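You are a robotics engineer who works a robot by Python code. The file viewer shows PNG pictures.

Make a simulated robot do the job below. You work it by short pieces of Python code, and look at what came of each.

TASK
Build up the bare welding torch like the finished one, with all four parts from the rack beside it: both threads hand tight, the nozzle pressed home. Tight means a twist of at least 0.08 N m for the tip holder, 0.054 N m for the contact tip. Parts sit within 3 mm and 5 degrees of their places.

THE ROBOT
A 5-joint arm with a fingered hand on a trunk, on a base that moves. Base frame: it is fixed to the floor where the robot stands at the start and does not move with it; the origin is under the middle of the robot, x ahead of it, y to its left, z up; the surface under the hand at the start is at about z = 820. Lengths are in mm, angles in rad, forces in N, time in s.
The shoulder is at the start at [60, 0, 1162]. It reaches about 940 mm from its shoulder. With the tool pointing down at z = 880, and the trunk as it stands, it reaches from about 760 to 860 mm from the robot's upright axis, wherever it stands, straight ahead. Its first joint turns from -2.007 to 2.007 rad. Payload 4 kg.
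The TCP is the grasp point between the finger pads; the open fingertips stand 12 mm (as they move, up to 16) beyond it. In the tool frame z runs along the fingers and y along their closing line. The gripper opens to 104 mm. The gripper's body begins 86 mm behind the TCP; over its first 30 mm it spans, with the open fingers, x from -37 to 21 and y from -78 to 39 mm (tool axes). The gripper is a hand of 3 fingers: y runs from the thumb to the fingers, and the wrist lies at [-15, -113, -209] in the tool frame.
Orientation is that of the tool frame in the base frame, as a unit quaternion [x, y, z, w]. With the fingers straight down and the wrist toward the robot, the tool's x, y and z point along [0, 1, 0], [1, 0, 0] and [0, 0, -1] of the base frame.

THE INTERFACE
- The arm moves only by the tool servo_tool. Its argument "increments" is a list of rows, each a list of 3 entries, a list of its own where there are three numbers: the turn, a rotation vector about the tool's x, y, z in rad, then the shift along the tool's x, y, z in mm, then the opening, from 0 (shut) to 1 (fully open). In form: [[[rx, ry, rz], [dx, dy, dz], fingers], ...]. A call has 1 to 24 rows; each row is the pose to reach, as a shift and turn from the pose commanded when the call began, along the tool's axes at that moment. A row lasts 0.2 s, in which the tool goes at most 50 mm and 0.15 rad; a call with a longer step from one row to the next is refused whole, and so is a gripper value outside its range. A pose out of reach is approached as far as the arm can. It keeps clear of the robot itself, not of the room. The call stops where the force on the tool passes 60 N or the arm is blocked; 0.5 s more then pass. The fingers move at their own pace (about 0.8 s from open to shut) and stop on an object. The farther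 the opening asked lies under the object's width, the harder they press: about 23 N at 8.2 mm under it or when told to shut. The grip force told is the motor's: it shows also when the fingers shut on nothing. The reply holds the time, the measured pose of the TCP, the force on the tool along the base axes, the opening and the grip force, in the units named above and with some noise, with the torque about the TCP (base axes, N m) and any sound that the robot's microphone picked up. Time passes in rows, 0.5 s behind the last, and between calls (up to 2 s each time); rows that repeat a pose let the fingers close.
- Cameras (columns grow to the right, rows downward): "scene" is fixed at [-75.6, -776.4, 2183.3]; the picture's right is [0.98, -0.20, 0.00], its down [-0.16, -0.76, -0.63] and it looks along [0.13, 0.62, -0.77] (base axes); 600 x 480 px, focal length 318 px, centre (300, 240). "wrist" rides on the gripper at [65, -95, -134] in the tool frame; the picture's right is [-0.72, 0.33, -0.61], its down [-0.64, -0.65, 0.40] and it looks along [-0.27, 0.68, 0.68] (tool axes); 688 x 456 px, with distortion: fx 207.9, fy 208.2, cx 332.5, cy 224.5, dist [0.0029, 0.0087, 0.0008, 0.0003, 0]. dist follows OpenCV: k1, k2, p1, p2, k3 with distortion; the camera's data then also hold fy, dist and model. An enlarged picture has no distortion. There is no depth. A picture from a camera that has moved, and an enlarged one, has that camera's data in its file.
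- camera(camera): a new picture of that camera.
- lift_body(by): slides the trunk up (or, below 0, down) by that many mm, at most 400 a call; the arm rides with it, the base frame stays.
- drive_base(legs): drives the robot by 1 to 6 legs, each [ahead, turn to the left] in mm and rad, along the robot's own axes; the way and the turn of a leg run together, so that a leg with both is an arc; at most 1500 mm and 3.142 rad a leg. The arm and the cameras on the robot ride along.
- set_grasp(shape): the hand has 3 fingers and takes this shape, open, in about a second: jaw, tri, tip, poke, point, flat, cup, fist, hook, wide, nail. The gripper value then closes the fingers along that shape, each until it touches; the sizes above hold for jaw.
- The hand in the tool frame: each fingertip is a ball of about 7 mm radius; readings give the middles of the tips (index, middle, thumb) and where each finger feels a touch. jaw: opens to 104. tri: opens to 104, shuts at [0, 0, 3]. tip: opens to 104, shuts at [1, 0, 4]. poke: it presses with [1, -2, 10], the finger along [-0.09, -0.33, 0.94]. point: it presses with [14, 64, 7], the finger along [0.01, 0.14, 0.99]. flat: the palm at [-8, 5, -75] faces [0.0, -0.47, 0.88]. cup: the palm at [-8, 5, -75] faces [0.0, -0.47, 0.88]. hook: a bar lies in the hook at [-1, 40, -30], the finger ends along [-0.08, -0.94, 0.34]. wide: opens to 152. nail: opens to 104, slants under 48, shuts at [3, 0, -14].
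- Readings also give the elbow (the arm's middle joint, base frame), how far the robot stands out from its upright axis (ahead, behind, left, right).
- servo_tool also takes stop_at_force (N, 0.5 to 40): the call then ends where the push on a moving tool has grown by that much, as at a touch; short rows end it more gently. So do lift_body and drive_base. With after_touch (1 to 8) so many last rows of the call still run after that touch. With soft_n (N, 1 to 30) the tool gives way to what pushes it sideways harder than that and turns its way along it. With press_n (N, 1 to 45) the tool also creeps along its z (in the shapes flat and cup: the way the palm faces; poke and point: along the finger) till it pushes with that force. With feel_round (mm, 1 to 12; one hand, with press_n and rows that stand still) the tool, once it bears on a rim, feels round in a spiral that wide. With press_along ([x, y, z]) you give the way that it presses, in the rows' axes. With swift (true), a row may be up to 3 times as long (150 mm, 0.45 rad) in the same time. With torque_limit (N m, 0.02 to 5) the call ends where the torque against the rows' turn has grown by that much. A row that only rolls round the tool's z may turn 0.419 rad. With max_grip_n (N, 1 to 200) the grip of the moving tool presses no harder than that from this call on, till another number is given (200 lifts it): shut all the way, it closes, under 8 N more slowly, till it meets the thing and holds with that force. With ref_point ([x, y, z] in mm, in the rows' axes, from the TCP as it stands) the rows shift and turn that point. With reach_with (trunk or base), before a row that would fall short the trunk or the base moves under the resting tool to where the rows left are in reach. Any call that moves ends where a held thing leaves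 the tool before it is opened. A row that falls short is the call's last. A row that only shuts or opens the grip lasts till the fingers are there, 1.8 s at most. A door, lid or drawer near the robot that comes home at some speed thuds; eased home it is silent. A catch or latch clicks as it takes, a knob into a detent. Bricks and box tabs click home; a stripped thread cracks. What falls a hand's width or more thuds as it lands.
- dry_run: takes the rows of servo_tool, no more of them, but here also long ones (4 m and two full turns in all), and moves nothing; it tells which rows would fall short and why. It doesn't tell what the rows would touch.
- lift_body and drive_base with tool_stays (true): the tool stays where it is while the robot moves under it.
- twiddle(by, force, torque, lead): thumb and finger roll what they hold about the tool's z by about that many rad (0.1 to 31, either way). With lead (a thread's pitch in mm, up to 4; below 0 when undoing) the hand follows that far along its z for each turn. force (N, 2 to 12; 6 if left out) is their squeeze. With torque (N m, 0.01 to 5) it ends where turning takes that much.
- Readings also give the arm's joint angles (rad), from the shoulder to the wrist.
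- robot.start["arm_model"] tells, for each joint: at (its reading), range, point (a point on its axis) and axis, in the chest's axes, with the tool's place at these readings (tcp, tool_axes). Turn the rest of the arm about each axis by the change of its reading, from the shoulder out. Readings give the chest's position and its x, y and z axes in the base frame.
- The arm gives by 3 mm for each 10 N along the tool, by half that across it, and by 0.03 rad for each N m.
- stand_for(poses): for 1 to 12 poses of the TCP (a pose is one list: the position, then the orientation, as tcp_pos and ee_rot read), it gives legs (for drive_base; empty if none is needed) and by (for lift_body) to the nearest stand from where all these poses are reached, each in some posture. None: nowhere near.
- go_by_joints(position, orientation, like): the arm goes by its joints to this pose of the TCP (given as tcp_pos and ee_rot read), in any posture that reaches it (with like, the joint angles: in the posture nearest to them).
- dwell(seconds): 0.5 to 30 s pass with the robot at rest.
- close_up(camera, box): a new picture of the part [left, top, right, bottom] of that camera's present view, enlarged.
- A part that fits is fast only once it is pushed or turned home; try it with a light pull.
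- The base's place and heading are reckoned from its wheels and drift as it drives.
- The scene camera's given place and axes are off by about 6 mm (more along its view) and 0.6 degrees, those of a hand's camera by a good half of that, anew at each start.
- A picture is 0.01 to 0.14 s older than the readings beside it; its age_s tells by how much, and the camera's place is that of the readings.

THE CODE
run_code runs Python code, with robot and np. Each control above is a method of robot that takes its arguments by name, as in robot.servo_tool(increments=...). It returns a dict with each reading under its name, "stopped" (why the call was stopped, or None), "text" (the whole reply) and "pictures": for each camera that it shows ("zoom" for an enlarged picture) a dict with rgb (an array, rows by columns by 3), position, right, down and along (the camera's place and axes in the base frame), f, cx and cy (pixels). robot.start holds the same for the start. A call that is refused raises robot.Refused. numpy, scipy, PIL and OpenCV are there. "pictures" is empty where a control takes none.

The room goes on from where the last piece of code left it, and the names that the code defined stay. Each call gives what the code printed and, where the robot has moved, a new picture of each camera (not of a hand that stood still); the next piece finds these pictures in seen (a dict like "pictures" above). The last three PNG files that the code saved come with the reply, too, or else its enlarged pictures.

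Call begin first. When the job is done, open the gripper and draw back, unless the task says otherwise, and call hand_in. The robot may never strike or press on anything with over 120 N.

Request:
begin()

```text
The code runs in /workdir/runs/start0.
clock: 0.0
tcp_pos: [307.5, -573.2, 1019.8]
ee_rot: [0.982, 0.187, 0.003, 0.0]
contact_force: [0.4, -1.3, -0.3]
wrist_torque: [0.03, 0.01, -0.02]
width: 103.7
gripper_force: 0.0
shape: jaw
fingertips: [[4.8, 58.6, 3.1], [-10.6, 59.7, 4.4], [0.3, -58.9, 2.2]]
joint angles: [1.189, 0.569, 0.0, 1.7, 0.0, 0.227, 0.01]
elbow: [137.9, -202.0, 1427.9]
trunk travel left (down, up): [-675.0, 315.0]
robot x, y, heading: [0.3, 0.6, 0.003]
stands out: [344.0, 286.0, 326.0, 650.0]
chest position: [0.2, -1.1, 1162.4]
chest axes: [[1.0, 0.0, 0.0], [0.0, 1.0, 0.0001], [0.0, -0.0001, 1.0]]
at 0 s; pictures: scene, wrist
```

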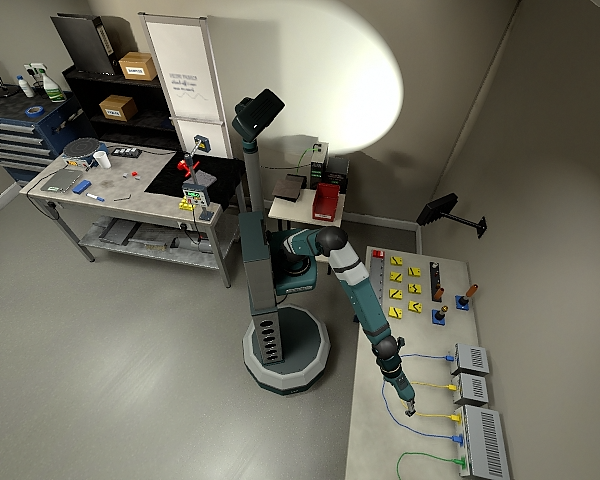

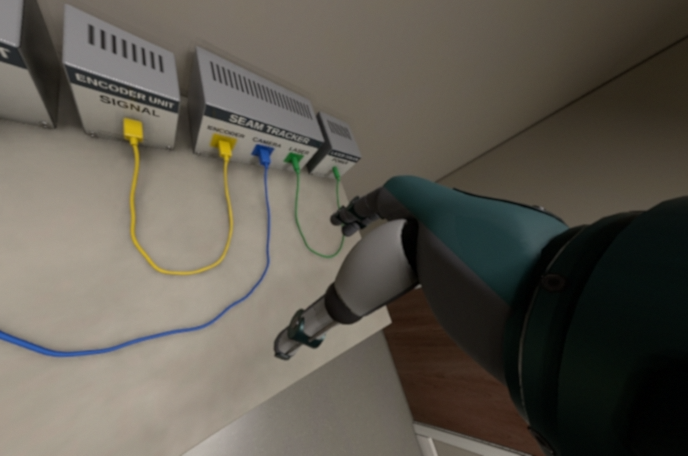

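```python
print(robot.start.keys())
print(robot.start["arm_model"])
r=robot.close_up(camera="scene", box=[360,235,500,345])
z=r['pictures']['zoom']
print({k:v for k,v in z.items() if k!='rgb'}, z['rgb'].shape)
r=robot.close_up(camera="scene", box=[415,255,495,335])
```

```text
dict_keys(['stopped', 'text', 'clock', 'tcp_pos', 'ee_rot', 'contact_force', 'wrist_torque', 'width', 'gripper_force', 'shape', 'fingertips', 'joint angles', 'elbow', 'trunk travel left (down, up)', 'robot x, y, heading', 'stands out', 'chest position', 'chest axes', 'pictures', 'arm_model'])
{'at': [1.18787, 0.56828, 0.0, 1.70082, 0.0, 0.22689, 0.00977], 'range': [[-1.95477, 1.95477], [-0.31416, 2.70526], [0.0, 0.0], [0.03491, 2.56563], [0.0, 0.0], [-2.00713, 2.00713], [-3.00197, 3.00197]], 'point': [[60.0, 0.1, -99.9], [60.0, 0.1, 0.1], [80.5, -50.7, 85.9], [140.0, -198.5, 266.0], [181.4, -301.4, 221.7], [250.4, -472.8, 66.7], [266.2, -511.9, 10.8]], 'axis': [[0.0, -0.0001, -1.0], [0.9276, 0.3736, 0.0], [0.0, 0.0, 0.0], [0.9276, 0.3736, 0.0], [0.0, 0.0, 0.0], [0.9276, 0.3736, 0.0], [0.2248, -0.5583, -0.7986]], 'slides': [False, False, False, False, False, False, False], 'tcp': [307.2, -572.4, -142.4], 'tool_axes': [[0.9305, 0.3663, 0.0059], [0.3663, -0.9305, 0.0001], [0.0055, 0.0021, -1.0]]}
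{'position': array([ -75.6, -776.4, 2183.3]), 'right': array([ 0.9796, -0.2011,  0.    ]), 'down': array([-0.1555, -0.7575, -0.634 ]), 'along': array([ 0.1275,  0.6211, -0.7733]), 'f': 1362.6, 'cx': -257.1, 'cy': 25.7, 'age_s': 0.019} (480, 600, 3)
at 0 s; pictures: 002_zoom.png, 003_zoom.png
```

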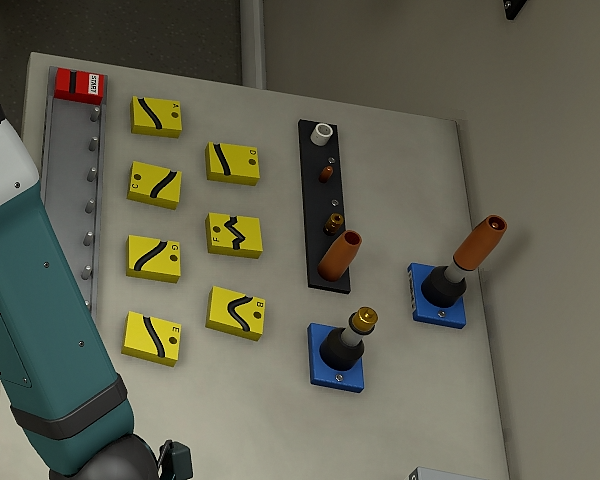

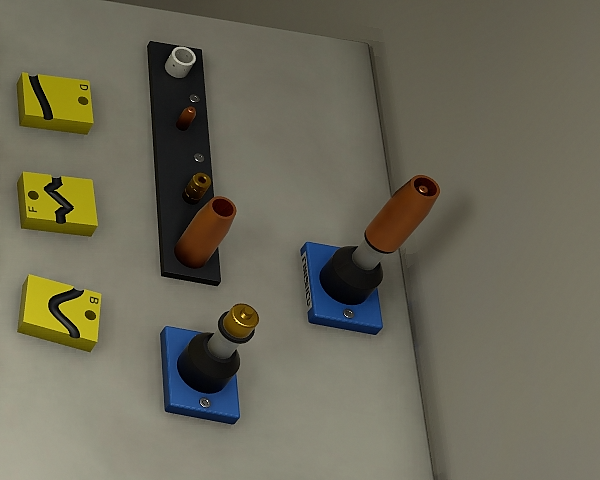

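```python
from PIL import Image
import cv2
from scipy.spatial.transform import Rotation as Rot
np.set_printoptions(precision=3,suppress=True,linewidth=150)
def ray(p,u,v):
    d=np.array(p['along'])+np.array(p['right'])*(u-p['cx'])/p['f']+np.array(p['down'])*(v-p['cy'])/p.get('fy',p['f'])
    return np.array(p['position']),d/np.linalg.norm(d)
def onz(p,u,v,z):
    o,d=ray(p,u,v); return o+d*(z-o[2])/d[2]
z=r['pictures']['zoom']
for n,(u,v) in dict(diff=(177,69),tip=(184,124),holder=(195,194),noz=(192,250),bare=(202,372),fin=(343,285),corner=(370,42)).items():
    print(n,onz(z,u,v,828))
s=robot.start['pictures']['scene']
print(onz(s,367,247,820),onz(s,347,478,820),onz(s,466,262,820))
a=robot.close_up(camera="scene", box=[425,257,460,292])
a=robot.close_up(camera="scene", box=[425,280,465,325])
a=robot.close_up(camera="scene", box=[448,275,488,315])
```

```text
diff [792.155  -0.622 828.   ]
tip [771.944 -53.654 828.   ]
holder [ 749.129 -118.261  828.   ]
noz [ 722.474 -165.603  828.   ]
bare [ 680.527 -264.706  828.   ]
fin [ 824.868 -218.52   828.   ]
corner [969.711  -8.066 828.   ]
[496.787 196.88  820.   ] [  94.723 -749.902  820.   ] [972.536  -2.859 820.   ]
at 0 s; pictures: 004_zoom.png, 005_zoom.png, 006_zoom.png
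```

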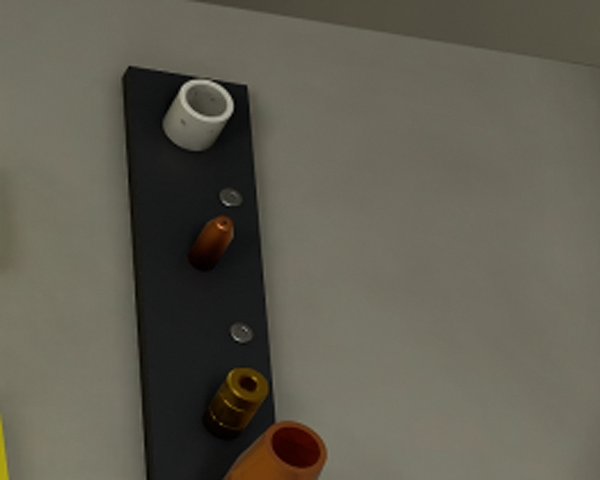

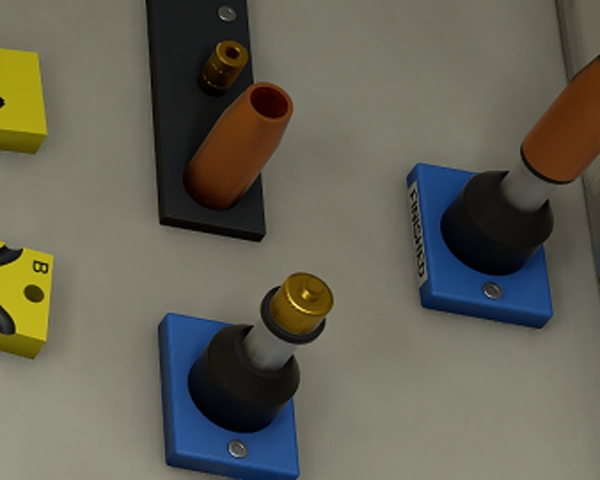

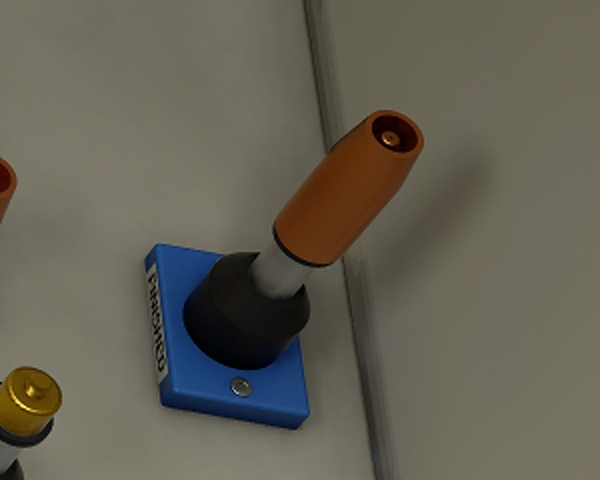

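```python
AM=robot.start['arm_model']
JI=[0,1,3,5,6]
def fk(q):
    # chest frame
    R=np.eye(3);t=np.zeros(3)
    for i in JI:
        a=np.array(AM['axis'][i]);a/=np.linalg.norm(a);p=np.array(AM['point'][i])
        Ri=Rot.from_rotvec(a*(q[i]-AM['at'][i])).as_matrix()
        t=t+R@(p-Ri@p);R=R@Ri
    T=np.array(AM['tool_axes']).T
    U,S,Vt=np.linalg.svd(T);T=U@Vt
    return R@np.array(AM['tcp'])+t,R@T
from scipy.optimize import least_squares
def ik(pc,zdir=(0,0,-1),q0=None):
    q0=np.array(AM['at'] if q0 is None else q0,float)
    def f(x):
        q=q0.copy();q[JI]=x;p,R=fk(q)
        return np.r_[p-pc,200*(R[:,2]-np.array(zdir))]
    s=least_squares(f,q0[JI]);q=q0.copy();q[JI]=s.x
    return q,np.linalg.norm(s.fun),fk(q)[1]
print(fk(AM['at']))
for dz in (-330,-280,-230,-180,-130):
  for x in (600,680,740,800,850):
    q,e,R=ik(np.array([x,0,dz]))
    print(dz,x,q[JI],round(e,2),R[:,1])
print(robot.start['text'])
```

```text
(array([ 307.2, -572.4, -142.4]), array([[ 0.93 ,  0.366,  0.006],
       [ 0.366, -0.93 ,  0.002],
       [ 0.006,  0.   , -1.   ]]))
-330 600 [ 0.028  0.828  1.981 -0.313  0.   ] 0.0 [ 1.    -0.028  0.   ]
-330 680 [ 0.024  0.947  1.673 -0.124  0.   ] 0.0 [ 1.    -0.025  0.   ]
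-330 740 [0.022 1.064 1.4   0.032 0.   ] 0.0 [ 1.    -0.022  0.   ]
-330 800 [0.02  1.224 1.051 0.221 0.   ] 0.0 [ 1.    -0.021  0.   ]
-330 850 [0.019 1.457 0.568 0.47  0.   ] 0.0 [ 1.    -0.019 -0.   ]
-280 600 [ 0.028  0.695  2.022 -0.221  0.   ] 0.0 [ 1.    -0.028  0.   ]
-280 680 [ 0.024  0.831  1.713 -0.048  0.   ] 0.0 [ 1.    -0.025  0.   ]
-280 740 [0.022 0.957 1.442 0.097 0.   ] 0.0 [ 1.    -0.022  0.   ]
-280 800 [0.02  1.12  1.103 0.274 0.   ] 0.0 [ 1.    -0.021  0.   ]
-280 850 [0.019 1.334 0.669 0.494 0.   ] 0.0 [ 1.    -0.019  0.   ]
-230 600 [ 0.028  0.569  2.041 -0.114  0.   ] 0.0 [ 1.    -0.028  0.   ]
-230 680 [0.024 0.723 1.732 0.041 0.   ] 0.0 [ 1.    -0.025  0.   ]
-230 740 [0.022 0.859 1.462 0.175 0.   ] 0.0 [ 1.    -0.022  0.   ]
-230 800 [0.02  1.028 1.127 0.342 0.   ] 0.0 [ 1.    -0.021  0.   ]
-230 850 [0.019 1.239 0.71  0.547 0.   ] 0.0 [ 1.    -0.019 -0.   ]
-180 600 [0.028 0.453 2.039 0.004 0.   ] 0.0 [ 1.    -0.028  0.   ]
-180 680 [0.024 0.625 1.73  0.14  0.   ] 0.0 [ 1.    -0.025  0.   ]
-180 740 [0.022 0.772 1.46  0.265 0.   ] 0.0 [ 1.    -0.022  0.   ]
-180 800 [0.02  0.949 1.125 0.422 0.   ] 0.0 [ 1.    -0.021  0.   ]
-180 850 [0.019 1.167 0.706 0.623 0.   ] 0.0 [ 1.    -0.019  0.   ]
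-130 600 [0.028 0.349 2.016 0.13  0.   ] 0.0 [ 1.    -0.028  0.   ]
-130 680 [0.024 0.54  1.708 0.249 0.   ] 0.0 [ 1.    -0.025  0.   ]
-130 740 [0.022 0.696 1.436 0.363 0.   ] 0.0 [ 1.    -0.022  0.   ]
-130 800 [0.02  0.885 1.096 0.515 0.   ] 0.0 [ 1.    -0.021  0.   ]
-130 850 [0.019 1.119 0.657 0.72  0.   ] 0.0 [ 1.    -0.019  0.   ]
clock: 0.0
tcp_pos: [307.5, -573.2, 1019.8]
ee_rot: [0.982, 0.187, 0.003, 0.0]
contact_force: [0.4, -1.3, -0.3]
wrist_torque: [0.03, 0.01, -0.02]
width: 103.7
gripper_force: 0.0
shape: jaw
fingertips: [[4.8, 58.6, 3.1], [-10.6, 59.7, 4.4], [0.3, -58.9, 2.2]]
joint angles: [1.189, 0.569, 0.0, 1.7, 0.0, 0.227, 0.01]
elbow: [137.9, -202.0, 1427.9]
trunk travel left (down, up): [-675.0, 315.0]
robot x, y, heading: [0.3, 0.6, 0.003]
stands out: [344.0, 286.0, 326.0, 650.0]
chest position: [0.2, -1.1, 1162.4]
chest axes: [[1.0, 0.0, 0.0], [0.0, 1.0, 0.0001], [0.0, -0.0001, 1.0]]
at 0 s; pictures: none, as the robot has not moved
```

```python
last=robot.start
def upd(r):
    global last
    last=r; return r
def pose(r=None):
    r=r or last
    return np.array(r['tcp_pos'],float),Rot.from_quat(r['ee_rot']).as_matrix()
def chest(r=None):
    r=r or last
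    return np.array(r['chest position'],float),np.array(r['chest axes'],float).T
def Rfeas(p,zdir=(0,0,-1)):
    c,C=chest()
    q,e,R=ik(C.T@(np.array(p)-c),C.T@np.array(zdir,float),q0=last['joint angles'])
    return C@R
def brief(r):
    p,R=pose(r)
    print('t',r['clock'],'p',p,'z',R[:,2],'F',r['contact_force'],'T',r['wrist_torque'],'w',r['width'],'g',r['gripper_force'],'stop',r['stopped'])
GR=1.0
def rows_to(wps,g=None,step=30,rstep=0.1,p0=None,R0=None):
    g=GR if g is None else g
    if p0 is None: p0,R0=pose()
    rows=[];pp,Rp=p0,R0
    for (p,R) in wps:
        p=np.array(p,float)
        rv=Rot.from_matrix(Rp.T@R).as_rotvec()
        n=max(1,int(np.ceil(max(np.linalg.norm(p-pp)/step,np.linalg.norm(rv)/rstep))))
        for k in range(1,n+1):
            pk=pp+(p-pp)*k/n;Rk=Rp@Rot.from_rotvec(rv*k/n).as_matrix()
            rows.append([Rot.from_matrix(R0.T@Rk).as_rotvec().tolist(),(R0.T@(pk-p0)).tolist(),float(g)])
        pp,Rp=p,R
    return rows
wps=[]
for p in [(307.5,-573,1080),(420,-480,1080),(520,-360,1080),(600,-230,1080)]:
    wps.append((p,Rfeas(p)))
rows=rows_to(wps)
print(len(rows));print(robot.dry_run(increments=rows)['text'])
r=upd(robot.servo_tool(increments=rows));print(r['text'])
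```

```text
20
every row is in reach
fingertips at the last pose, as now bent (base frame): [[655.0, -248.0, 1077.0], [649.0, -264.0, 1076.0], [546.0, -205.0, 1078.0]]
clock: 4.5
tcp_pos: [599.0, -231.1, 1079.8]
ee_rot: [0.841, 0.541, -0.002, -0.001]
contact_force: [0.2, 0.3, -0.1]
wrist_torque: [0.01, 0.02, -0.01]
width: 103.7
gripper_force: 0.1
shape: jaw
fingertips: [[4.8, 58.6, 3.1], [-10.6, 59.7, 4.4], [0.3, -58.9, 2.2]]
joint angles: [0.429, 0.384, 0.0, 1.796, 0.0, 0.319, -0.002]
elbow: [208.5, -66.6, 1461.9]
joints allow a turn about the tool's z of: [0.0, 0.0]
trunk travel left (down, up): [-675.0, 315.0]
robot x, y, heading: [0.3, 0.6, 0.003]
stands out: [668.0, 286.0, 326.0, 326.0]
chest position: [0.3, -0.8, 1162.4]
chest axes: [[1.0, 0.0, -0.0001], [0.0, 1.0, -0.0002], [0.0001, 0.0002, 1.0]]
at 4 s; pictures: scene, wrist
```

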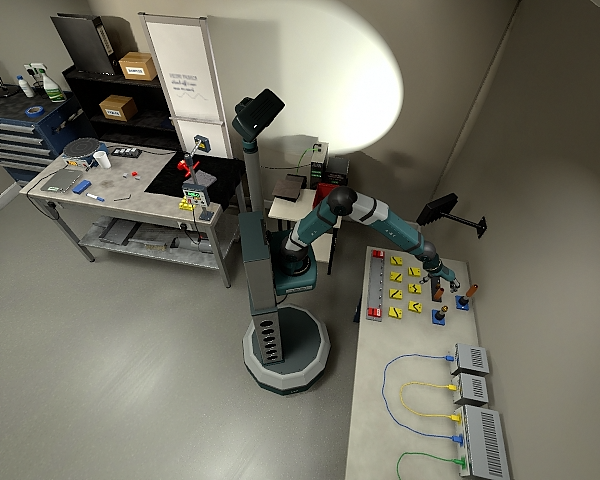

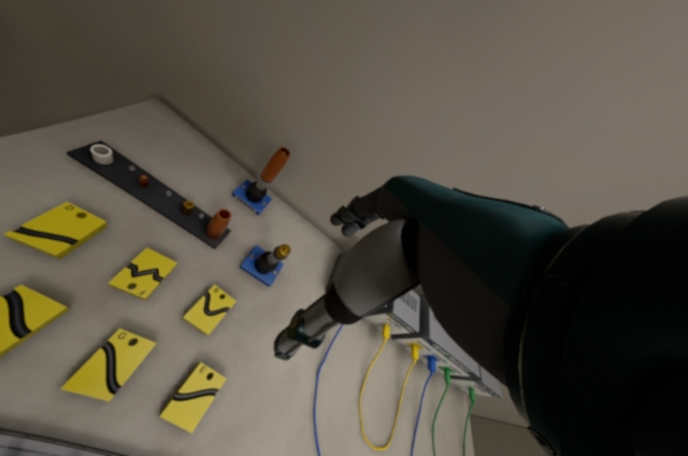

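```python
w=seen['wrist'];print({k:v for k,v in w.items() if k!='rgb'})
V={}
def zoom(name,box,cam='wrist'):
    r=robot.close_up(camera=cam,box=[float(b) for b in box]);z=r['pictures']['zoom'];V[name]=z;z['tcp']=pose();return z
z=zoom('a1',[190,140,340,290]);print({k:v for k,v in z.items() if k!='rgb'},z['rgb'].shape)
z=zoom('a2',[70,125,240,250]);print({k:v for k,v in z.items() if k!='rgb'},z['rgb'].shape)
```

```text
{'position': array([ 542.7, -130.9, 1212.6]), 'right': array([ 0.002, -0.79 ,  0.613]), 'down': array([-0.862, -0.312, -0.4  ]), 'along': array([ 0.507, -0.528, -0.681]), 'f': 207.9, 'cx': 332.5, 'cy': 224.5, 'fy': 208.2, 'dist': array([0.003, 0.009, 0.001, 0.   , 0.   ]), 'model': 'radial', 'age_s': 0.045}
{'position': array([ 542.7, -130.9, 1212.6]), 'right': array([ 0.002, -0.79 ,  0.613]), 'down': array([-0.862, -0.312, -0.4  ]), 'along': array([ 0.507, -0.528, -0.681]), 'f': 628.0, 'cx': 547.3, 'cy': 254.9, 'age_s': 0.045, 'tcp': (array([ 599. , -231.1, 1079.8]), array([[ 0.415,  0.91 , -0.004],
       [ 0.91 , -0.415, -0.   ],
       [-0.002, -0.004, -1.   ]]))} (452, 688, 3)
{'position': array([ 542.7, -130.9, 1212.6]), 'right': array([ 0.002, -0.79 ,  0.613]), 'down': array([-0.862, -0.312, -0.4  ]), 'along': array([ 0.507, -0.528, -0.681]), 'f': 754.7, 'cx': 976.7, 'cy': 360.1, 'age_s': 0.045, 'tcp': (array([ 599. , -231.1, 1079.8]), array([[ 0.415,  0.91 , -0.004],
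       [ 0.91 , -0.415, -0.   ],
       [-0.002, -0.004, -1.   ]]))} (452, 688, 3)
at 4 s; pictures: 010_zoom.png, 011_zoom.png
```

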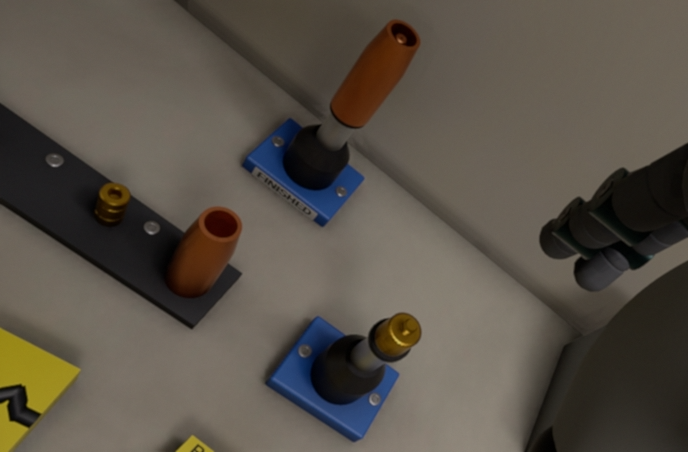

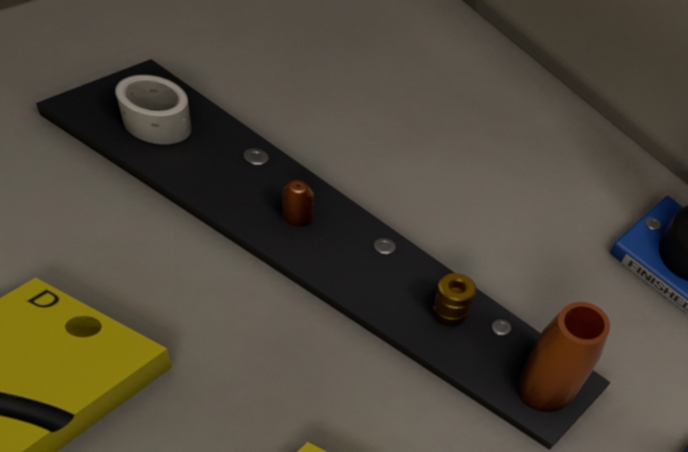

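```python
def tri(obs):
    A=np.zeros((3,3));b=np.zeros(3);rs=[]
    for p,u,v in obs:
        o,d=ray(p,u,v);M=np.eye(3)-np.outer(d,d);A+=M;b+=M@o;rs.append((o,M))
    x=np.linalg.solve(A,b)
    return x,[round(float(np.linalg.norm(M@(x-o))),2) for o,M in rs]
S3=r0=None
s=robot.start['pictures']['scene']
def sc(box,u,v):
    # scene zoom pixel -> scene pixel (box is widened to 5:4)
    cx=(box[0]+box[2])/2;cy=(box[1]+box[3])/2;h=box[3]-box[1];k=h/480
    return cx+(u-300)*k,cy+(v-240)*k
B=[415,255,495,335]
for n,(a,b,c) in dict(bare=((242,314),'a1',(404,326)),fin=((426,185),'a1',(403,35)),noz=((224,207),'a1',(220,223)),holder=((202,180),'a2',(456,285)),tip=((191,109),'a2',(298,186)),diff=((183,55),'a2',(152,93))).items():
    print(n,tri([(s,*sc(B,*a)),(V[b],*c)]))
```

```text
bare (array([ 682.14 , -261.658,  916.366]), [0.5, 0.5])
fin (array([ 831.649, -215.045,  970.092]), [0.95, 0.95])
noz (array([ 725.726, -164.108,  890.276]), [1.86, 1.86])
holder (array([ 750.662, -114.223,  841.886]), [1.58, 1.58])
tip (array([775.757, -47.311, 838.9  ]), [1.81, 1.81])
diff (array([802.625,  11.55 , 827.452]), [1.54, 1.54])
at 4 s; pictures: none, as the robot has not moved
```

```python
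for i in range(3):
    r=robot.camera(camera='wrist');w=r['pictures']['wrist'];print(r.keys() if i==0 else '',w['position'].tolist(),w['along'].tolist())
for i in range(3):
    r=upd(robot.dwell(seconds=0.5));print(r['tcp_pos'],r['ee_rot'],r['joint angles'])
w=robot.camera(camera='wrist')['pictures']['wrist'];print(w['position'].tolist(),w['along'].tolist())
p,R=pose();print(R.T@(w['position']-p),R.T@w['right'],R.T@w['down'],R.T@w['along'])
w0=robot.start['pictures']['wrist'];p,R=pose(robot.start);print(R.T@(w0['position']-p),R.T@w0['right'],R.T@w0['down'],R.T@w0['along'])
```

```text
dict_keys(['stopped', 'text', 'taken', 'pictures']) [542.7, -130.9, 1212.6] [0.5073, -0.5278, -0.6811]
 [542.7, -130.9, 1212.6] [0.5073, -0.5278, -0.6811]
 [542.7, -130.9, 1212.6] [0.5073, -0.5278, -0.6811]
[599.0, -229.8, 1080.4] [0.841, 0.541, -0.001, -0.002] [0.428, 0.384, 0.0, 1.798, 0.0, 0.318, 0.002]
[599.1, -229.8, 1080.4] [0.841, 0.541, -0.001, -0.002] [0.428, 0.384, 0.0, 1.798, 0.0, 0.318, 0.002]
[599.0, -229.8, 1080.4] [0.841, 0.541, -0.001, -0.002] [0.428, 0.384, 0.0, 1.798, 0.0, 0.318, 0.002]
[541.8, -130.9, 1214.4] [0.5087, -0.5277, -0.6803]
[  66.347  -93.652 -133.553] [-0.72   0.324 -0.614] [-0.64  -0.653  0.405] [-0.27   0.685  0.677]
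[  67.598  -97.1   -132.213] [-0.72   0.325 -0.613] [-0.639 -0.655  0.404] [-0.27   0.683  0.679]
at 6 s; pictures: scene, wrist
```

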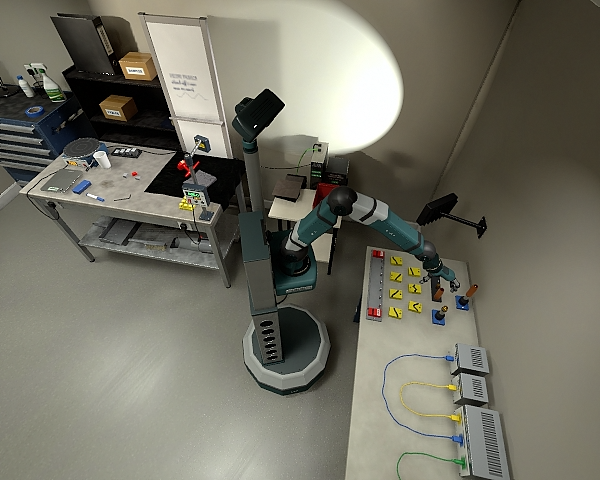

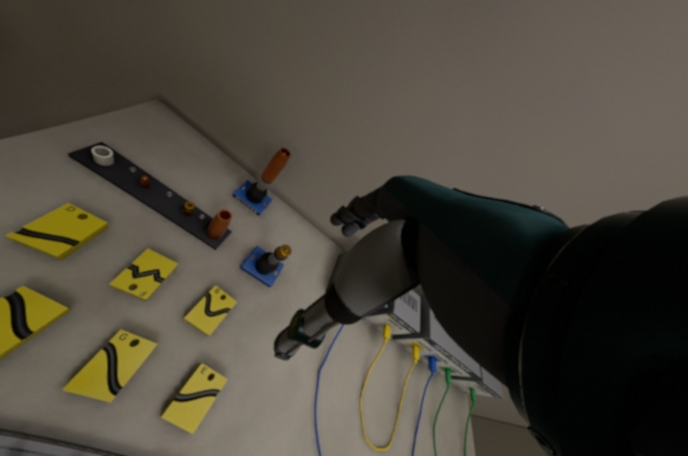

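```python
CAMp=np.array([66.5,-94.5,-133.0])
_c=np.array([[-0.72,0.325,-0.613],[-0.64,-0.654,0.404],[-0.27,0.684,0.678]]).T
U,S_,Vt=np.linalg.svd(_c);CAMR=U@Vt
FX,FY,CX,CY=207.9,208.2,332.5,224.5
def campose(tp=None):
    p,R=tp or pose(); return p+R@CAMp,R@CAMR
def tocam(X,tp=None):
    o,C=campose(tp);return (np.asarray(X,float)-o)@C
def projfull(X,tp=None):
    c=tocam(X,tp);x,y=c[...,0]/c[...,2],c[...,1]/c[...,2];r2=x*x+y*y;k=1+0.0029*r2+0.0087*r2*r2
    return np.stack([FX*(x*k+2*0.0008*x*y+0.0003*(r2+2*x*x))+CX,FY*(y*k+0.0008*(r2+2*y*y)+2*0.0003*x*y)+CY],-1)
def zproj(z,X):
    c=tocam(X,z['tcp']);return np.stack([z['f']*c[...,0]/c[...,2]+z['cx'],z['f']*c[...,1]/c[...,2]+z['cy']],-1)
def zray(z,u,v):
    o,C=campose(z['tcp']);d=C@np.array([(u-z['cx'])/z['f'],(v-z['cy'])/z['f'],1]);return o,d/np.linalg.norm(d)
def zonz(z,u,v,h):
    o,d=zray(z,u,v);return o+d*(h-o[2])/d[2]
def tile(X,wpx=114):
    u,v=projfull(X);h=wpx*456/688
    if tocam(X)[2]<10 or not(5<u<683 and 5<v<451): return None
    u=np.clip(u,wpx/2,688-wpx/2);v=np.clip(v,h/2,456-h/2)
    z=robot.close_up(camera='wrist',box=[float(u-wpx/2),float(v-h/2),float(u+wpx/2),float(v+h/2)])['pictures']['zoom'];z['tcp']=pose();z['q']=last['joint angles']
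    return z
FE={}
for n,(k,u,v,h) in dict(r1=('a2',256,156,822),r2=('a2',385,246,822),r3=('a2',501,327,822),b1=('a1',304,351,828),b2=('a1',375,399,828),f1=('a1',278,142,828),f2=('a1',342,191,828),
    bare=('a1',404,326,916),fin=('a1',403,35,970),noz=('a1',220,223,890),holder=('a2',456,285,842),tip=('a2',298,186,840),diff=('a2',152,93,835)).items():
    FE[n]=zonz(V[k],u,v,h);print(n,FE[n])
VIEWS=[]
def collect():
    r=upd(robot.dwell(seconds=1.0))
    w=robot.camera(camera='wrist')['pictures']['wrist']
    d=dict(tcp=pose(),q=r['joint angles'],full=w,t={})
    for n,X in FE.items():
        z=tile(X)
        if z is not None:d['t'][n]=z
    VIEWS.append(d);return d
def goto(p,R=None,g=None,step=30,zdir=(0,0,-1),via=(),hold=0,**kw):
    wps=[(v,Rfeas(v,zdir)) for v in via]+[(p,Rfeas(p,zdir) if R is None else R)]
    rows=rows_to(wps,g=g,step=step)
    rows+= [rows[-1]]*hold
    assert len(rows)<=24,len(rows)
    return upd(robot.servo_tool(increments=rows,**kw))
collect()
for p in [(690,-60,1040),(600,-120,980),(610,-270,990),(740,-150,1050)]:
    r=goto(p);brief(r);collect()
```

```text
r1 [791.047 -27.102 822.   ]
r2 [767.526 -82.779 822.   ]
r3 [ 744.149 -138.038  822.   ]
b1 [ 688.67  -237.869  828.   ]
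b2 [ 667.788 -288.531  828.   ]
f1 [ 833.617 -190.85   828.   ]
f2 [ 813.705 -241.055  828.   ]
bare [ 681.667 -263.183  916.   ]
fin [ 829.732 -216.529  970.   ]
noz [ 722.758 -164.951  890.   ]
holder [ 747.898 -115.159  842.   ]
tip [772.15  -48.729 840.   ]
diff [795.005   7.284 835.   ]
t 8.8 p [ 690.1  -62.1 1040.3] z [-0.003 -0.003 -1.   ] F [-0.1, -0.8, 0.3] T [0.0, -0.04, 0.0] w 103.7 g 0.0 stop None
t 11.3 p [ 599.9 -120.5  979.7] z [ 0.008 -0.001 -1.   ] F [0.2, -0.8, 1.0] T [0.02, 0.0, 0.03] w 103.7 g 0.1 stop None
t 13.7 p [ 611.4 -268.9  988.2] z [-0.008  0.005 -1.   ] F [0.6, 0.3, 0.2] T [-0.01, 0.0, 0.02] w 103.7 g 0.1 stop None
t 16.6 p [ 738.3 -150.8 1051.1] z [ 0.003 -0.    -1.   ] F [-0.4, 1.4, -0.1] T [0.0, -0.01, 0.04] w 103.7 g 0.0 stop None
at 18 s; pictures: scene, wrist, 095_zoom.png, 096_zoom.png, 097_zoom.png
```

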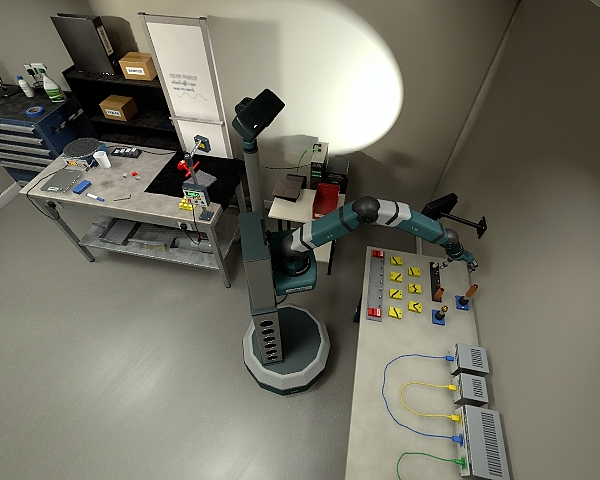

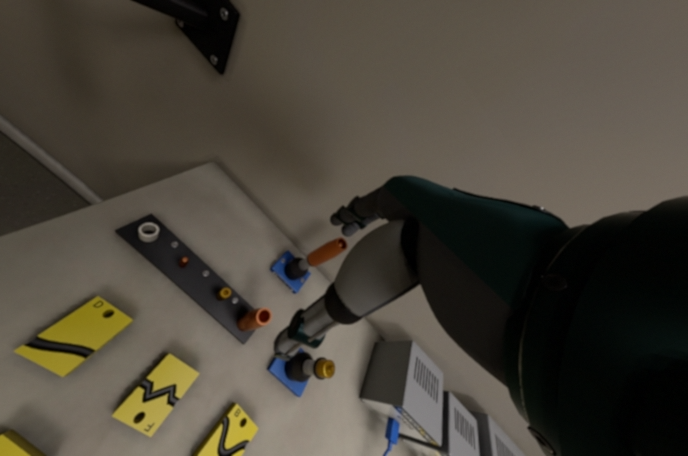

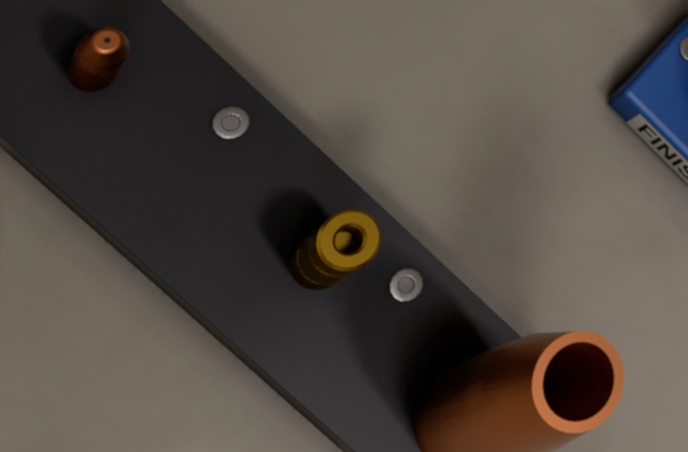

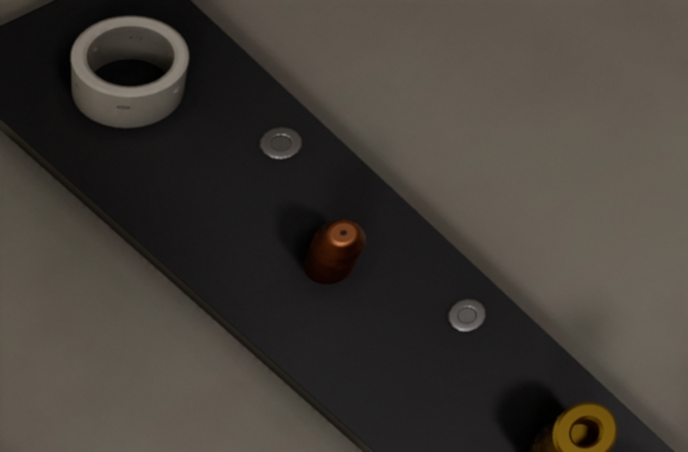

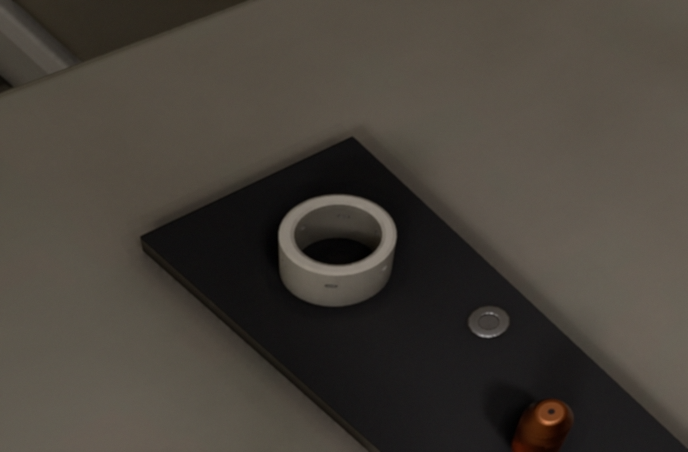

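```python
w=VIEWS[-1]['full'];s=seen['scene']
def tri2(rs):
    A=np.zeros((3,3));b=np.zeros(3)
    for o,d in rs:
        M=np.eye(3)-np.outer(d,d);A+=M;b+=M@o
    x=np.linalg.solve(A,b)
    return x,[round(float(np.linalg.norm(np.cross(d,x-o))),2) for o,d in rs]
X,e=tri2([ray(w,212,30),ray(s,482,227)]);print(X,e)
for uv in [(418,221),(455,197),(440,212),(428,207)]:
    print([onz(s,*uv,h).round() for h in (X[2],X[2]+100)])
def patch(z,X,half=15,ppm=8):
    n=int(2*half*ppm);g=(np.arange(n)-(n-1)/2)/ppm
    # picture up = +x, picture left = +y
    P=np.zeros((n,n,3));P[...,0]=X[0]-g[:,None];P[...,1]=X[1]-g[None,:];P[...,2]=X[2]
    uv=zproj(z,P).astype(np.float32)
    return cv2.remap(z['rgb'],uv[...,0]-0.5,uv[...,1]-0.5,cv2.INTER_CUBIC)
def sheet(names,views,half=15,ppm=4,fn='sheet.png',gain=1.5):
    rows=[]
    for d in views:
        row=[]
        for n in names:
            N=int(2*half*ppm)
            im=patch(d['t'][n],FE[n],half,ppm) if n in d['t'] else np.zeros((N,N,3),np.uint8)
            im=np.clip(im*gain,0,255).astype(np.uint8)
            c=N//2;im[c,c-2:c+3]=(0,255,0);im[c-2:c+3,c]=(0,255,0);im[0]=255;im[:,0]=255
            row.append(im)
        rows.append(np.hstack(row))
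    Image.fromarray(np.vstack(rows)).save(fn)
sheet(list(FE),VIEWS)
robot.close_up(camera='scene',box=[380,170,520,300]);
```

```text
[1026.654   73.32   995.818] [2.78, 2.78]
[array([732., 179., 996.]), array([ 664.,   99., 1096.])]
[array([1006.,  304.,  996.]), array([ 915.,  213., 1096.])]
[array([872., 215., 996.]), array([ 792.,  132., 1096.])]
[array([828., 262., 996.]), array([ 751.,  175., 1096.])]
at 18 s; pictures: sheet.png
```

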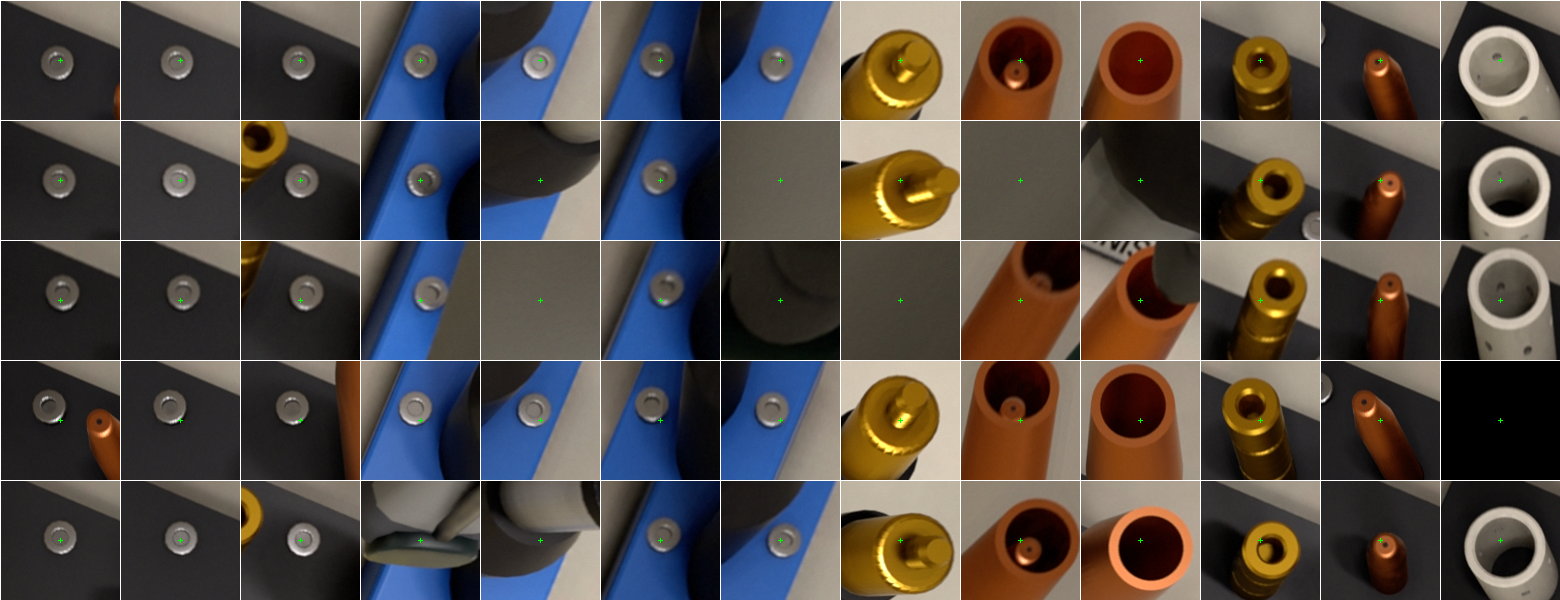

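```python
def nz(v): v=np.array(v,float);return v/np.linalg.norm(v)
for p,zd in [((680,-150,1030),(-0.4,0.1,-1)),((680,-130,1030),(0.1,0.5,-1)),((660,-130,1020),(-0.1,-0.35,-1)),((650,-200,1000),(0.35,0.1,-1)),((640,-250,1000),(-0.3,0.35,-1)),((700,-40,960),(0,0,-1))]:
    zd=nz(zd)
    via=[(690,-100,1020)] if p[2]<990 else []
    r=goto(p,zdir=zd,via=via);brief(r);print(r['joint angles']);collect()
sheet(list(FE),VIEWS[5:])
```

```text
t 18.8 p [ 677.2 -149.  1030.9] z [-0.372  0.091 -0.924] F [0.1, -0.2, 0.0] T [0.03, 0.0, -0.03] w 103.6 g 0.1 stop None
[0.258, 0.805, 0.0, 1.164, 0.0, 0.92, -0.012]
t 21.9 p [ 684.2 -130.1 1029.2] z [ 0.091  0.448 -0.889] F [-0.3, -0.9, 0.7] T [-0.01, 0.0, 0.02] w 103.6 g 0.1 stop None
[0.262, 0.642, 0.0, 1.504, 0.0, 0.571, 0.859]
t 26.5 p [ 660.  -129.4 1019.6] z [-0.09  -0.334 -0.938] F [-0.4, -0.3, -0.3] T [0.01, 0.01, -0.01] w 103.6 g 0.0 stop None
[0.201, 0.59, 0.0, 1.62, 0.0, 0.401, -0.611]
t 28.7 p [ 658.6 -151.  1012.8] z [-0.005 -0.175 -0.985] F [0.9, -0.1, -0.9] T [0.02, -0.01, -0.01] w 103.6 g 0.2 stop None
[0.255, 0.555, 0.0, 1.742, 0.0, 0.18, -0.288]
t 32.0 p [ 638.9 -250.7 1000.1] z [-0.273  0.317 -0.908] F [-0.6, 0.3, 0.4] T [0.03, -0.03, -0.04] w 103.6 g 0.1 stop None
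[0.445, 0.82, 0.0, 1.227, 0.0, 0.866, 0.286]
t 35.4 p [697.8 -40.8 961.2] z [-0.003  0.    -1.   ] F [-0.1, -0.1, -0.1] T [0.02, -0.05, 0.01] w 103.6 g 0.1 stop None
[0.089, 0.712, 0.0, 1.642, 0.0, 0.145, 0.0]
at 36 s; pictures: scene, wrist, sheet.png
```

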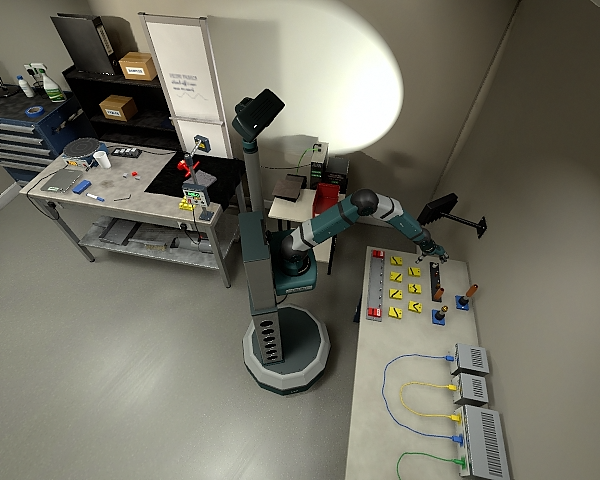

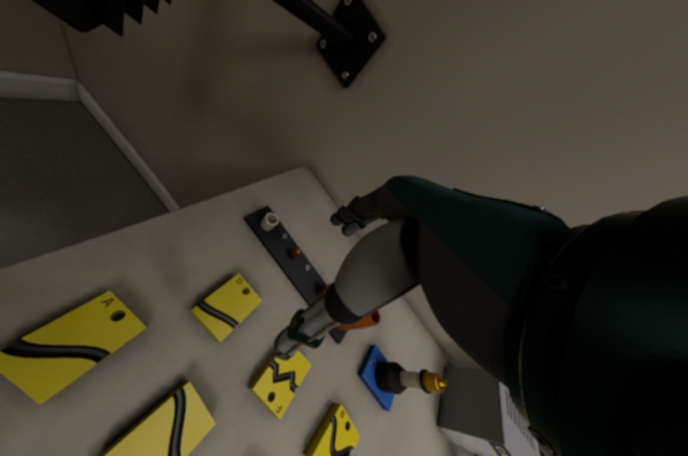

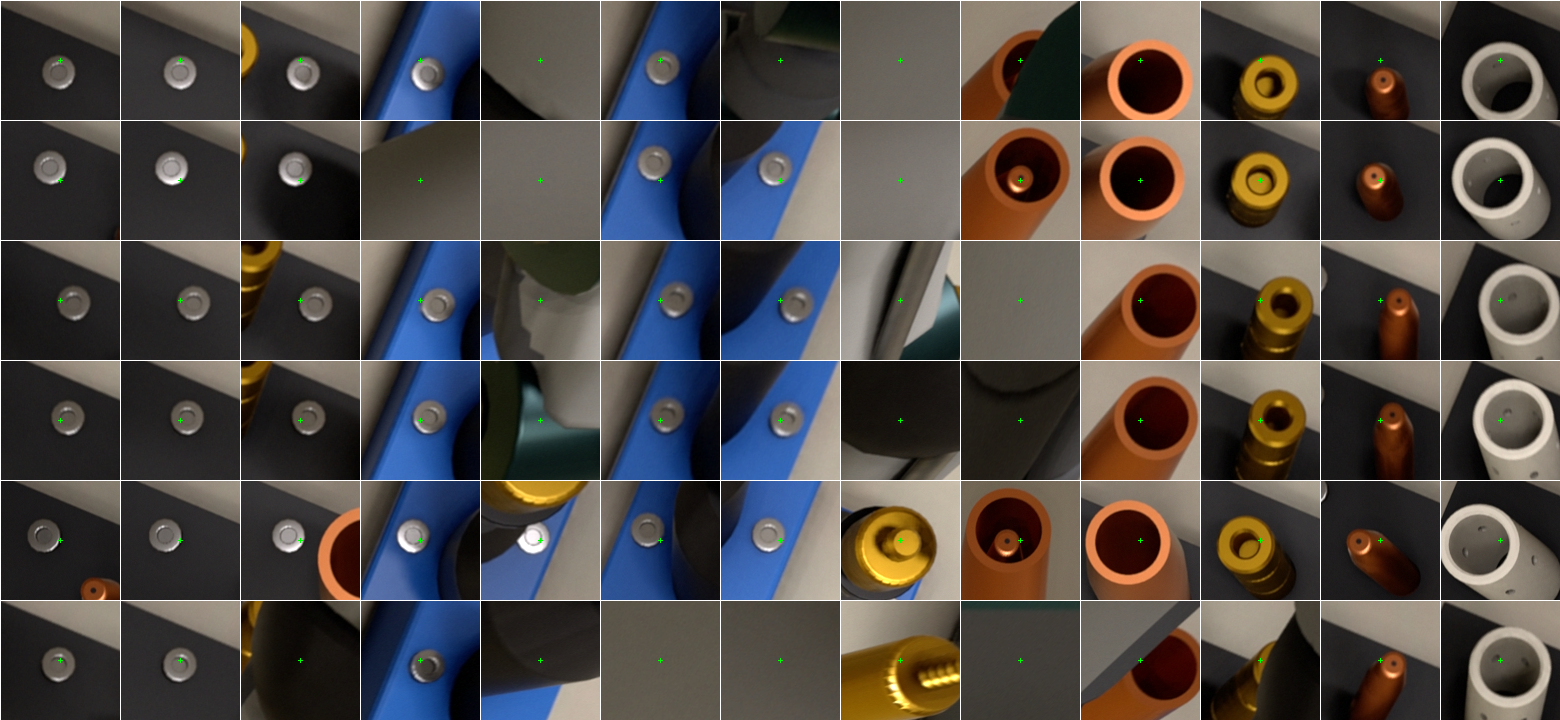

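```python
from scipy.ndimage import map_coordinates,gaussian_filter
from scipy.optimize import minimize
TH=np.linspace(0,2*np.pi,72,endpoint=False)
def circ_score(im,c,r,ppm,d=0.3):
    out=[]
    for rr in (r-d,r+d):
        ys=c[0]+rr*ppm*np.sin(TH);xs=c[1]+rr*ppm*np.cos(TH)
        out.append(np.stack([map_coordinates(im[...,k],[ys,xs],order=1,mode='nearest') for k in range(3)],-1))
    return np.mean(np.sqrt(np.linalg.norm(out[0]-out[1],axis=1)+1e-6))
def findcirc(z,X,r,search=6,ppm=8,half=18,ring=None):
    im=gaussian_filter(patch(z,X,half,ppm).astype(float),(0.8,0.8,0));N=im.shape[0];c0=(N-1)/2
    rs=[r] if ring is None else [r,ring]
    g=np.arange(-search,search+.01,0.25)*ppm
    YY,XX=np.meshgrid(c0+g,c0+g,indexing='ij');sc=0
    for r_ in rs:
        o=[]
        for rr in (r_-.35,r_+.35):
            ys=np.clip(np.round(YY[...,None]+rr*ppm*np.sin(TH)).astype(int),0,N-1);xs=np.clip(np.round(XX[...,None]+rr*ppm*np.cos(TH)).astype(int),0,N-1)
            o.append(im[ys,xs])
        sc=sc+np.sqrt(np.linalg.norm(o[0]-o[1],axis=-1)).mean(-1)
    i,j=np.unravel_index(sc.argmax(),sc.shape)
    x0=np.r_[YY[i,j]/ppm,XX[i,j]/ppm,rs]
    res=minimize(lambda x:-sum(circ_score(im,x[:2]*ppm,rr,ppm) for rr in x[2:]),x0,method='Nelder-Mead',options=dict(xatol=.005,fatol=1e-4,initial_simplex=np.vstack([x0,x0+0.15*np.eye(len(x0))])))
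    x=res.x;P=np.array([X[0]-(x[0]-c0/ppm),X[1]-(x[1]-c0/ppm),X[2]])
    return P,x[2:],-res.fun/len(rs)
VIS={'r1':range(11),'r2':range(11),'r3':range(10),'b1':[0,1,3,5,7,8,9,10],'b2':[0,3],'f1':range(10),'f2':[0,3,4,6,7,8,9],'noz':[0,3,4,5,6,7,8,9],'diff':[0,1,2,4,5,6,7,8,9,10],'holder':range(10),'fin':[0,3,4,6,9]}
RAD=dict(noz=(8.1,10.3),diff=(7.9,10),holder=(6.8,3.5),fin=(8.1,10.3))
OBS=[]
for n,vs in VIS.items():
    for k in vs:
        z=VIEWS[k]['t'][n];rr=RAD.get(n,(4.1,None))
        P,rad,sc_=findcirc(z,FE[n],rr[0],ring=rr[1],search=7)
        OBS.append((n,k,zproj(z,P),rad,sc_))
        print(n,k,(P-FE[n])[:2],rad,round(sc_,1))
```

```text
r1 0 [-0.731  0.65 ] [4.073] 7.9
r1 1 [-0.268  0.195] [4.097] 7.8
r1 2 [ 1.821 -0.648] [4.164] 7.5
r1 3 [3.361 2.688] [4.113] 8.2
r1 4 [ 0.623 -0.103] [4.051] 8.6
r1 5 [-3.111  0.294] [4.082] 8.3
r1 6 [3.096 2.469] [4.059] 9.1
r1 7 [-0.758 -3.453] [4.126] 7.3
r1 8 [ 0.543 -1.99 ] [4.121] 7.9
r1 9 [1.037 4.005] [4.084] 8.5
r1 10 [-1.107  0.356] [4.136] 8.2
r2 0 [-0.604  0.727] [4.05] 8.2
r2 1 [-0.102  0.22 ] [4.058] 8.8
r2 2 [ 1.901 -0.864] [4.143] 7.5
r2 3 [3.288 2.506] [4.097] 8.5
r2 4 [ 0.423 -0.319] [3.999] 9.3
r2 5 [-3.14 -0.04] [4.03] 9.3
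r2 6 [2.905 2.082] [4.012] 10.1
r2 7 [-0.81  -3.429] [4.101] 7.8
r2 8 [ 0.609 -1.829] [4.095] 8.1
r2 9 [1.119 3.679] [4.035] 9.2
r2 10 [-1.191  0.031] [4.107] 8.5
r3 0 [-0.65   0.298] [4.092] 8.4
r3 1 [-0.237 -0.417] [4.118] 8.3
r3 2 [ 1.796 -1.607] [4.189] 7.8
r3 3 [3.072 1.886] [4.103] 8.6
r3 4 [ 0.118 -0.926] [4.037] 10.4
r3 5 [-3.35  -0.834] [4.071] 9.7
r3 6 [2.717 1.164] [4.087] 9.7
r3 7 [-1.069 -3.9  ] [4.118] 8.0
r3 8 [ 0.576 -2.171] [4.127] 8.0
r3 9 [1.024 2.85 ] [4.004] 10.7
b1 0 [-0.256 -0.161] [4.085] 7.0
b1 1 [-0.089 -1.065] [4.081] 6.7
b1 3 [2.956 1.133] [4.035] 8.3
b1 5 [-3.632 -2.074] [3.995] 7.6
b1 7 [-1.275 -4.552] [4.103] 7.1
b1 8 [ 0.748 -2.436] [4.09] 7.3
b1 9 [0.96  1.705] [3.913] 9.7
b1 10 [-1.592 -2.004] [4.141] 6.7
b2 0 [-0.702  0.195] [3.957] 7.5
b2 3 [2.466 1.37 ] [4.04] 7.6
f1 0 [0.212 0.755] [4.162] 5.8
f1 1 [0.791 0.238] [4.197] 5.8
f1 2 [ 3.063 -1.58 ] [4.176] 5.5
f1 3 [3.981 2.009] [4.163] 6.6
f1 4 [ 1.333 -0.971] [4.136] 6.4
f1 5 [-1.847 -0.677] [4.131] 6.5
f1 6 [4.277 1.375] [4.139] 6.9
f1 7 [ 0.217 -4.023] [4.153] 5.7
f1 8 [ 1.291 -1.784] [4.143] 5.7
f1 9 [2.569 3.078] [4.111] 7.0
f2 0 [-0.992  0.785] [4.052] 5.9
f2 3 [2.611 1.912] [4.09] 6.8
f2 4 [-0.179 -1.158] [4.062] 6.6
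f2 6 [2.766 1.11 ] [4.062] 6.9
f2 7 [-1.252 -4.239] [4.109] 5.8
f2 8 [ 0.128 -1.764] [4.11] 6.2
f2 9 [1.295 2.821] [4.033] 7.9
noz 0 [-0.813 -0.192] [ 8.076 10.378] 6.8
noz 3 [3.544 1.739] [ 8.159 10.48 ] 7.5
noz 4 [-2.075 -2.717] [ 8.094 10.493] 10.1
noz 5 [-5.44  -2.562] [ 8.08  10.548] 9.8
noz 6 [ 0.393 -0.564] [ 8.079 10.534] 9.4
noz 7 [-1.433 -5.952] [ 8.092 10.464] 7.7
noz 8 [ 0.438 -4.059] [ 8.075 10.411] 7.6
noz 9 [-0.594  3.015] [ 8.149 10.56 ] 10.6
diff 0 [-1.657  0.245] [ 7.523 10.048] 10.1
diff 1 [-1.81  -2.404] [ 7.477 10.089] 10.3
diff 2 [ 2.721 -2.126] [ 7.525 10.151] 9.0
diff 4 [-1.839 -1.282] [ 7.524 10.108] 10.5
diff 5 [-5.693 -0.647] [ 7.527 10.125] 9.6
diff 6 [0.389 1.793] [ 7.554 10.151] 10.6
diff 7 [-1.202 -4.823] [ 7.498 10.104] 9.3
diff 8 [ 0.06  -3.313] [ 7.481 10.074] 10.3
diff 9 [-1.175  5.202] [ 7.582 10.109] 11.1
diff 10 [-1.847 -2.52 ] [ 7.57  10.155] 9.3
holder 0 [-1.35  -0.364] [7.153 3.332] 6.2
holder 1 [-1.646 -3.841] [7.158 3.306] 6.8
holder 2 [ 2.942 -4.552] [7.222 3.106] 7.7
holder 3 [3.273 2.203] [7.199 3.252] 7.7
holder 4 [-2.628 -2.568] [6.995 3.476] 8.1
holder 5 [-6.105 -2.137] [6.993 3.537] 7.7
holder 6 [-0.029 -0.269] [6.649 3.888] 8.3
holder 7 [-1.422 -6.191] [7.212 3.301] 7.0
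holder 8 [ 0.302 -4.372] [7.186 3.242] 7.3
holder 9 [-1.523  3.891] [6.924 3.467] 6.9
fin 0 [ 0.381 -0.192] [ 8.03  10.405] 5.6
fin 3 [6.743 2.797] [ 8.33  10.383] 3.1
fin 4 [-0.158 -4.423] [ 8.175 10.543] 6.5
fin 6 [ 2.505 -1.877] [ 8.173 10.544] 7.2
fin 9 [2.394 2.807] [ 8.247 10.588] 6.7
at 36 s; pictures: none, as the robot has not moved
```

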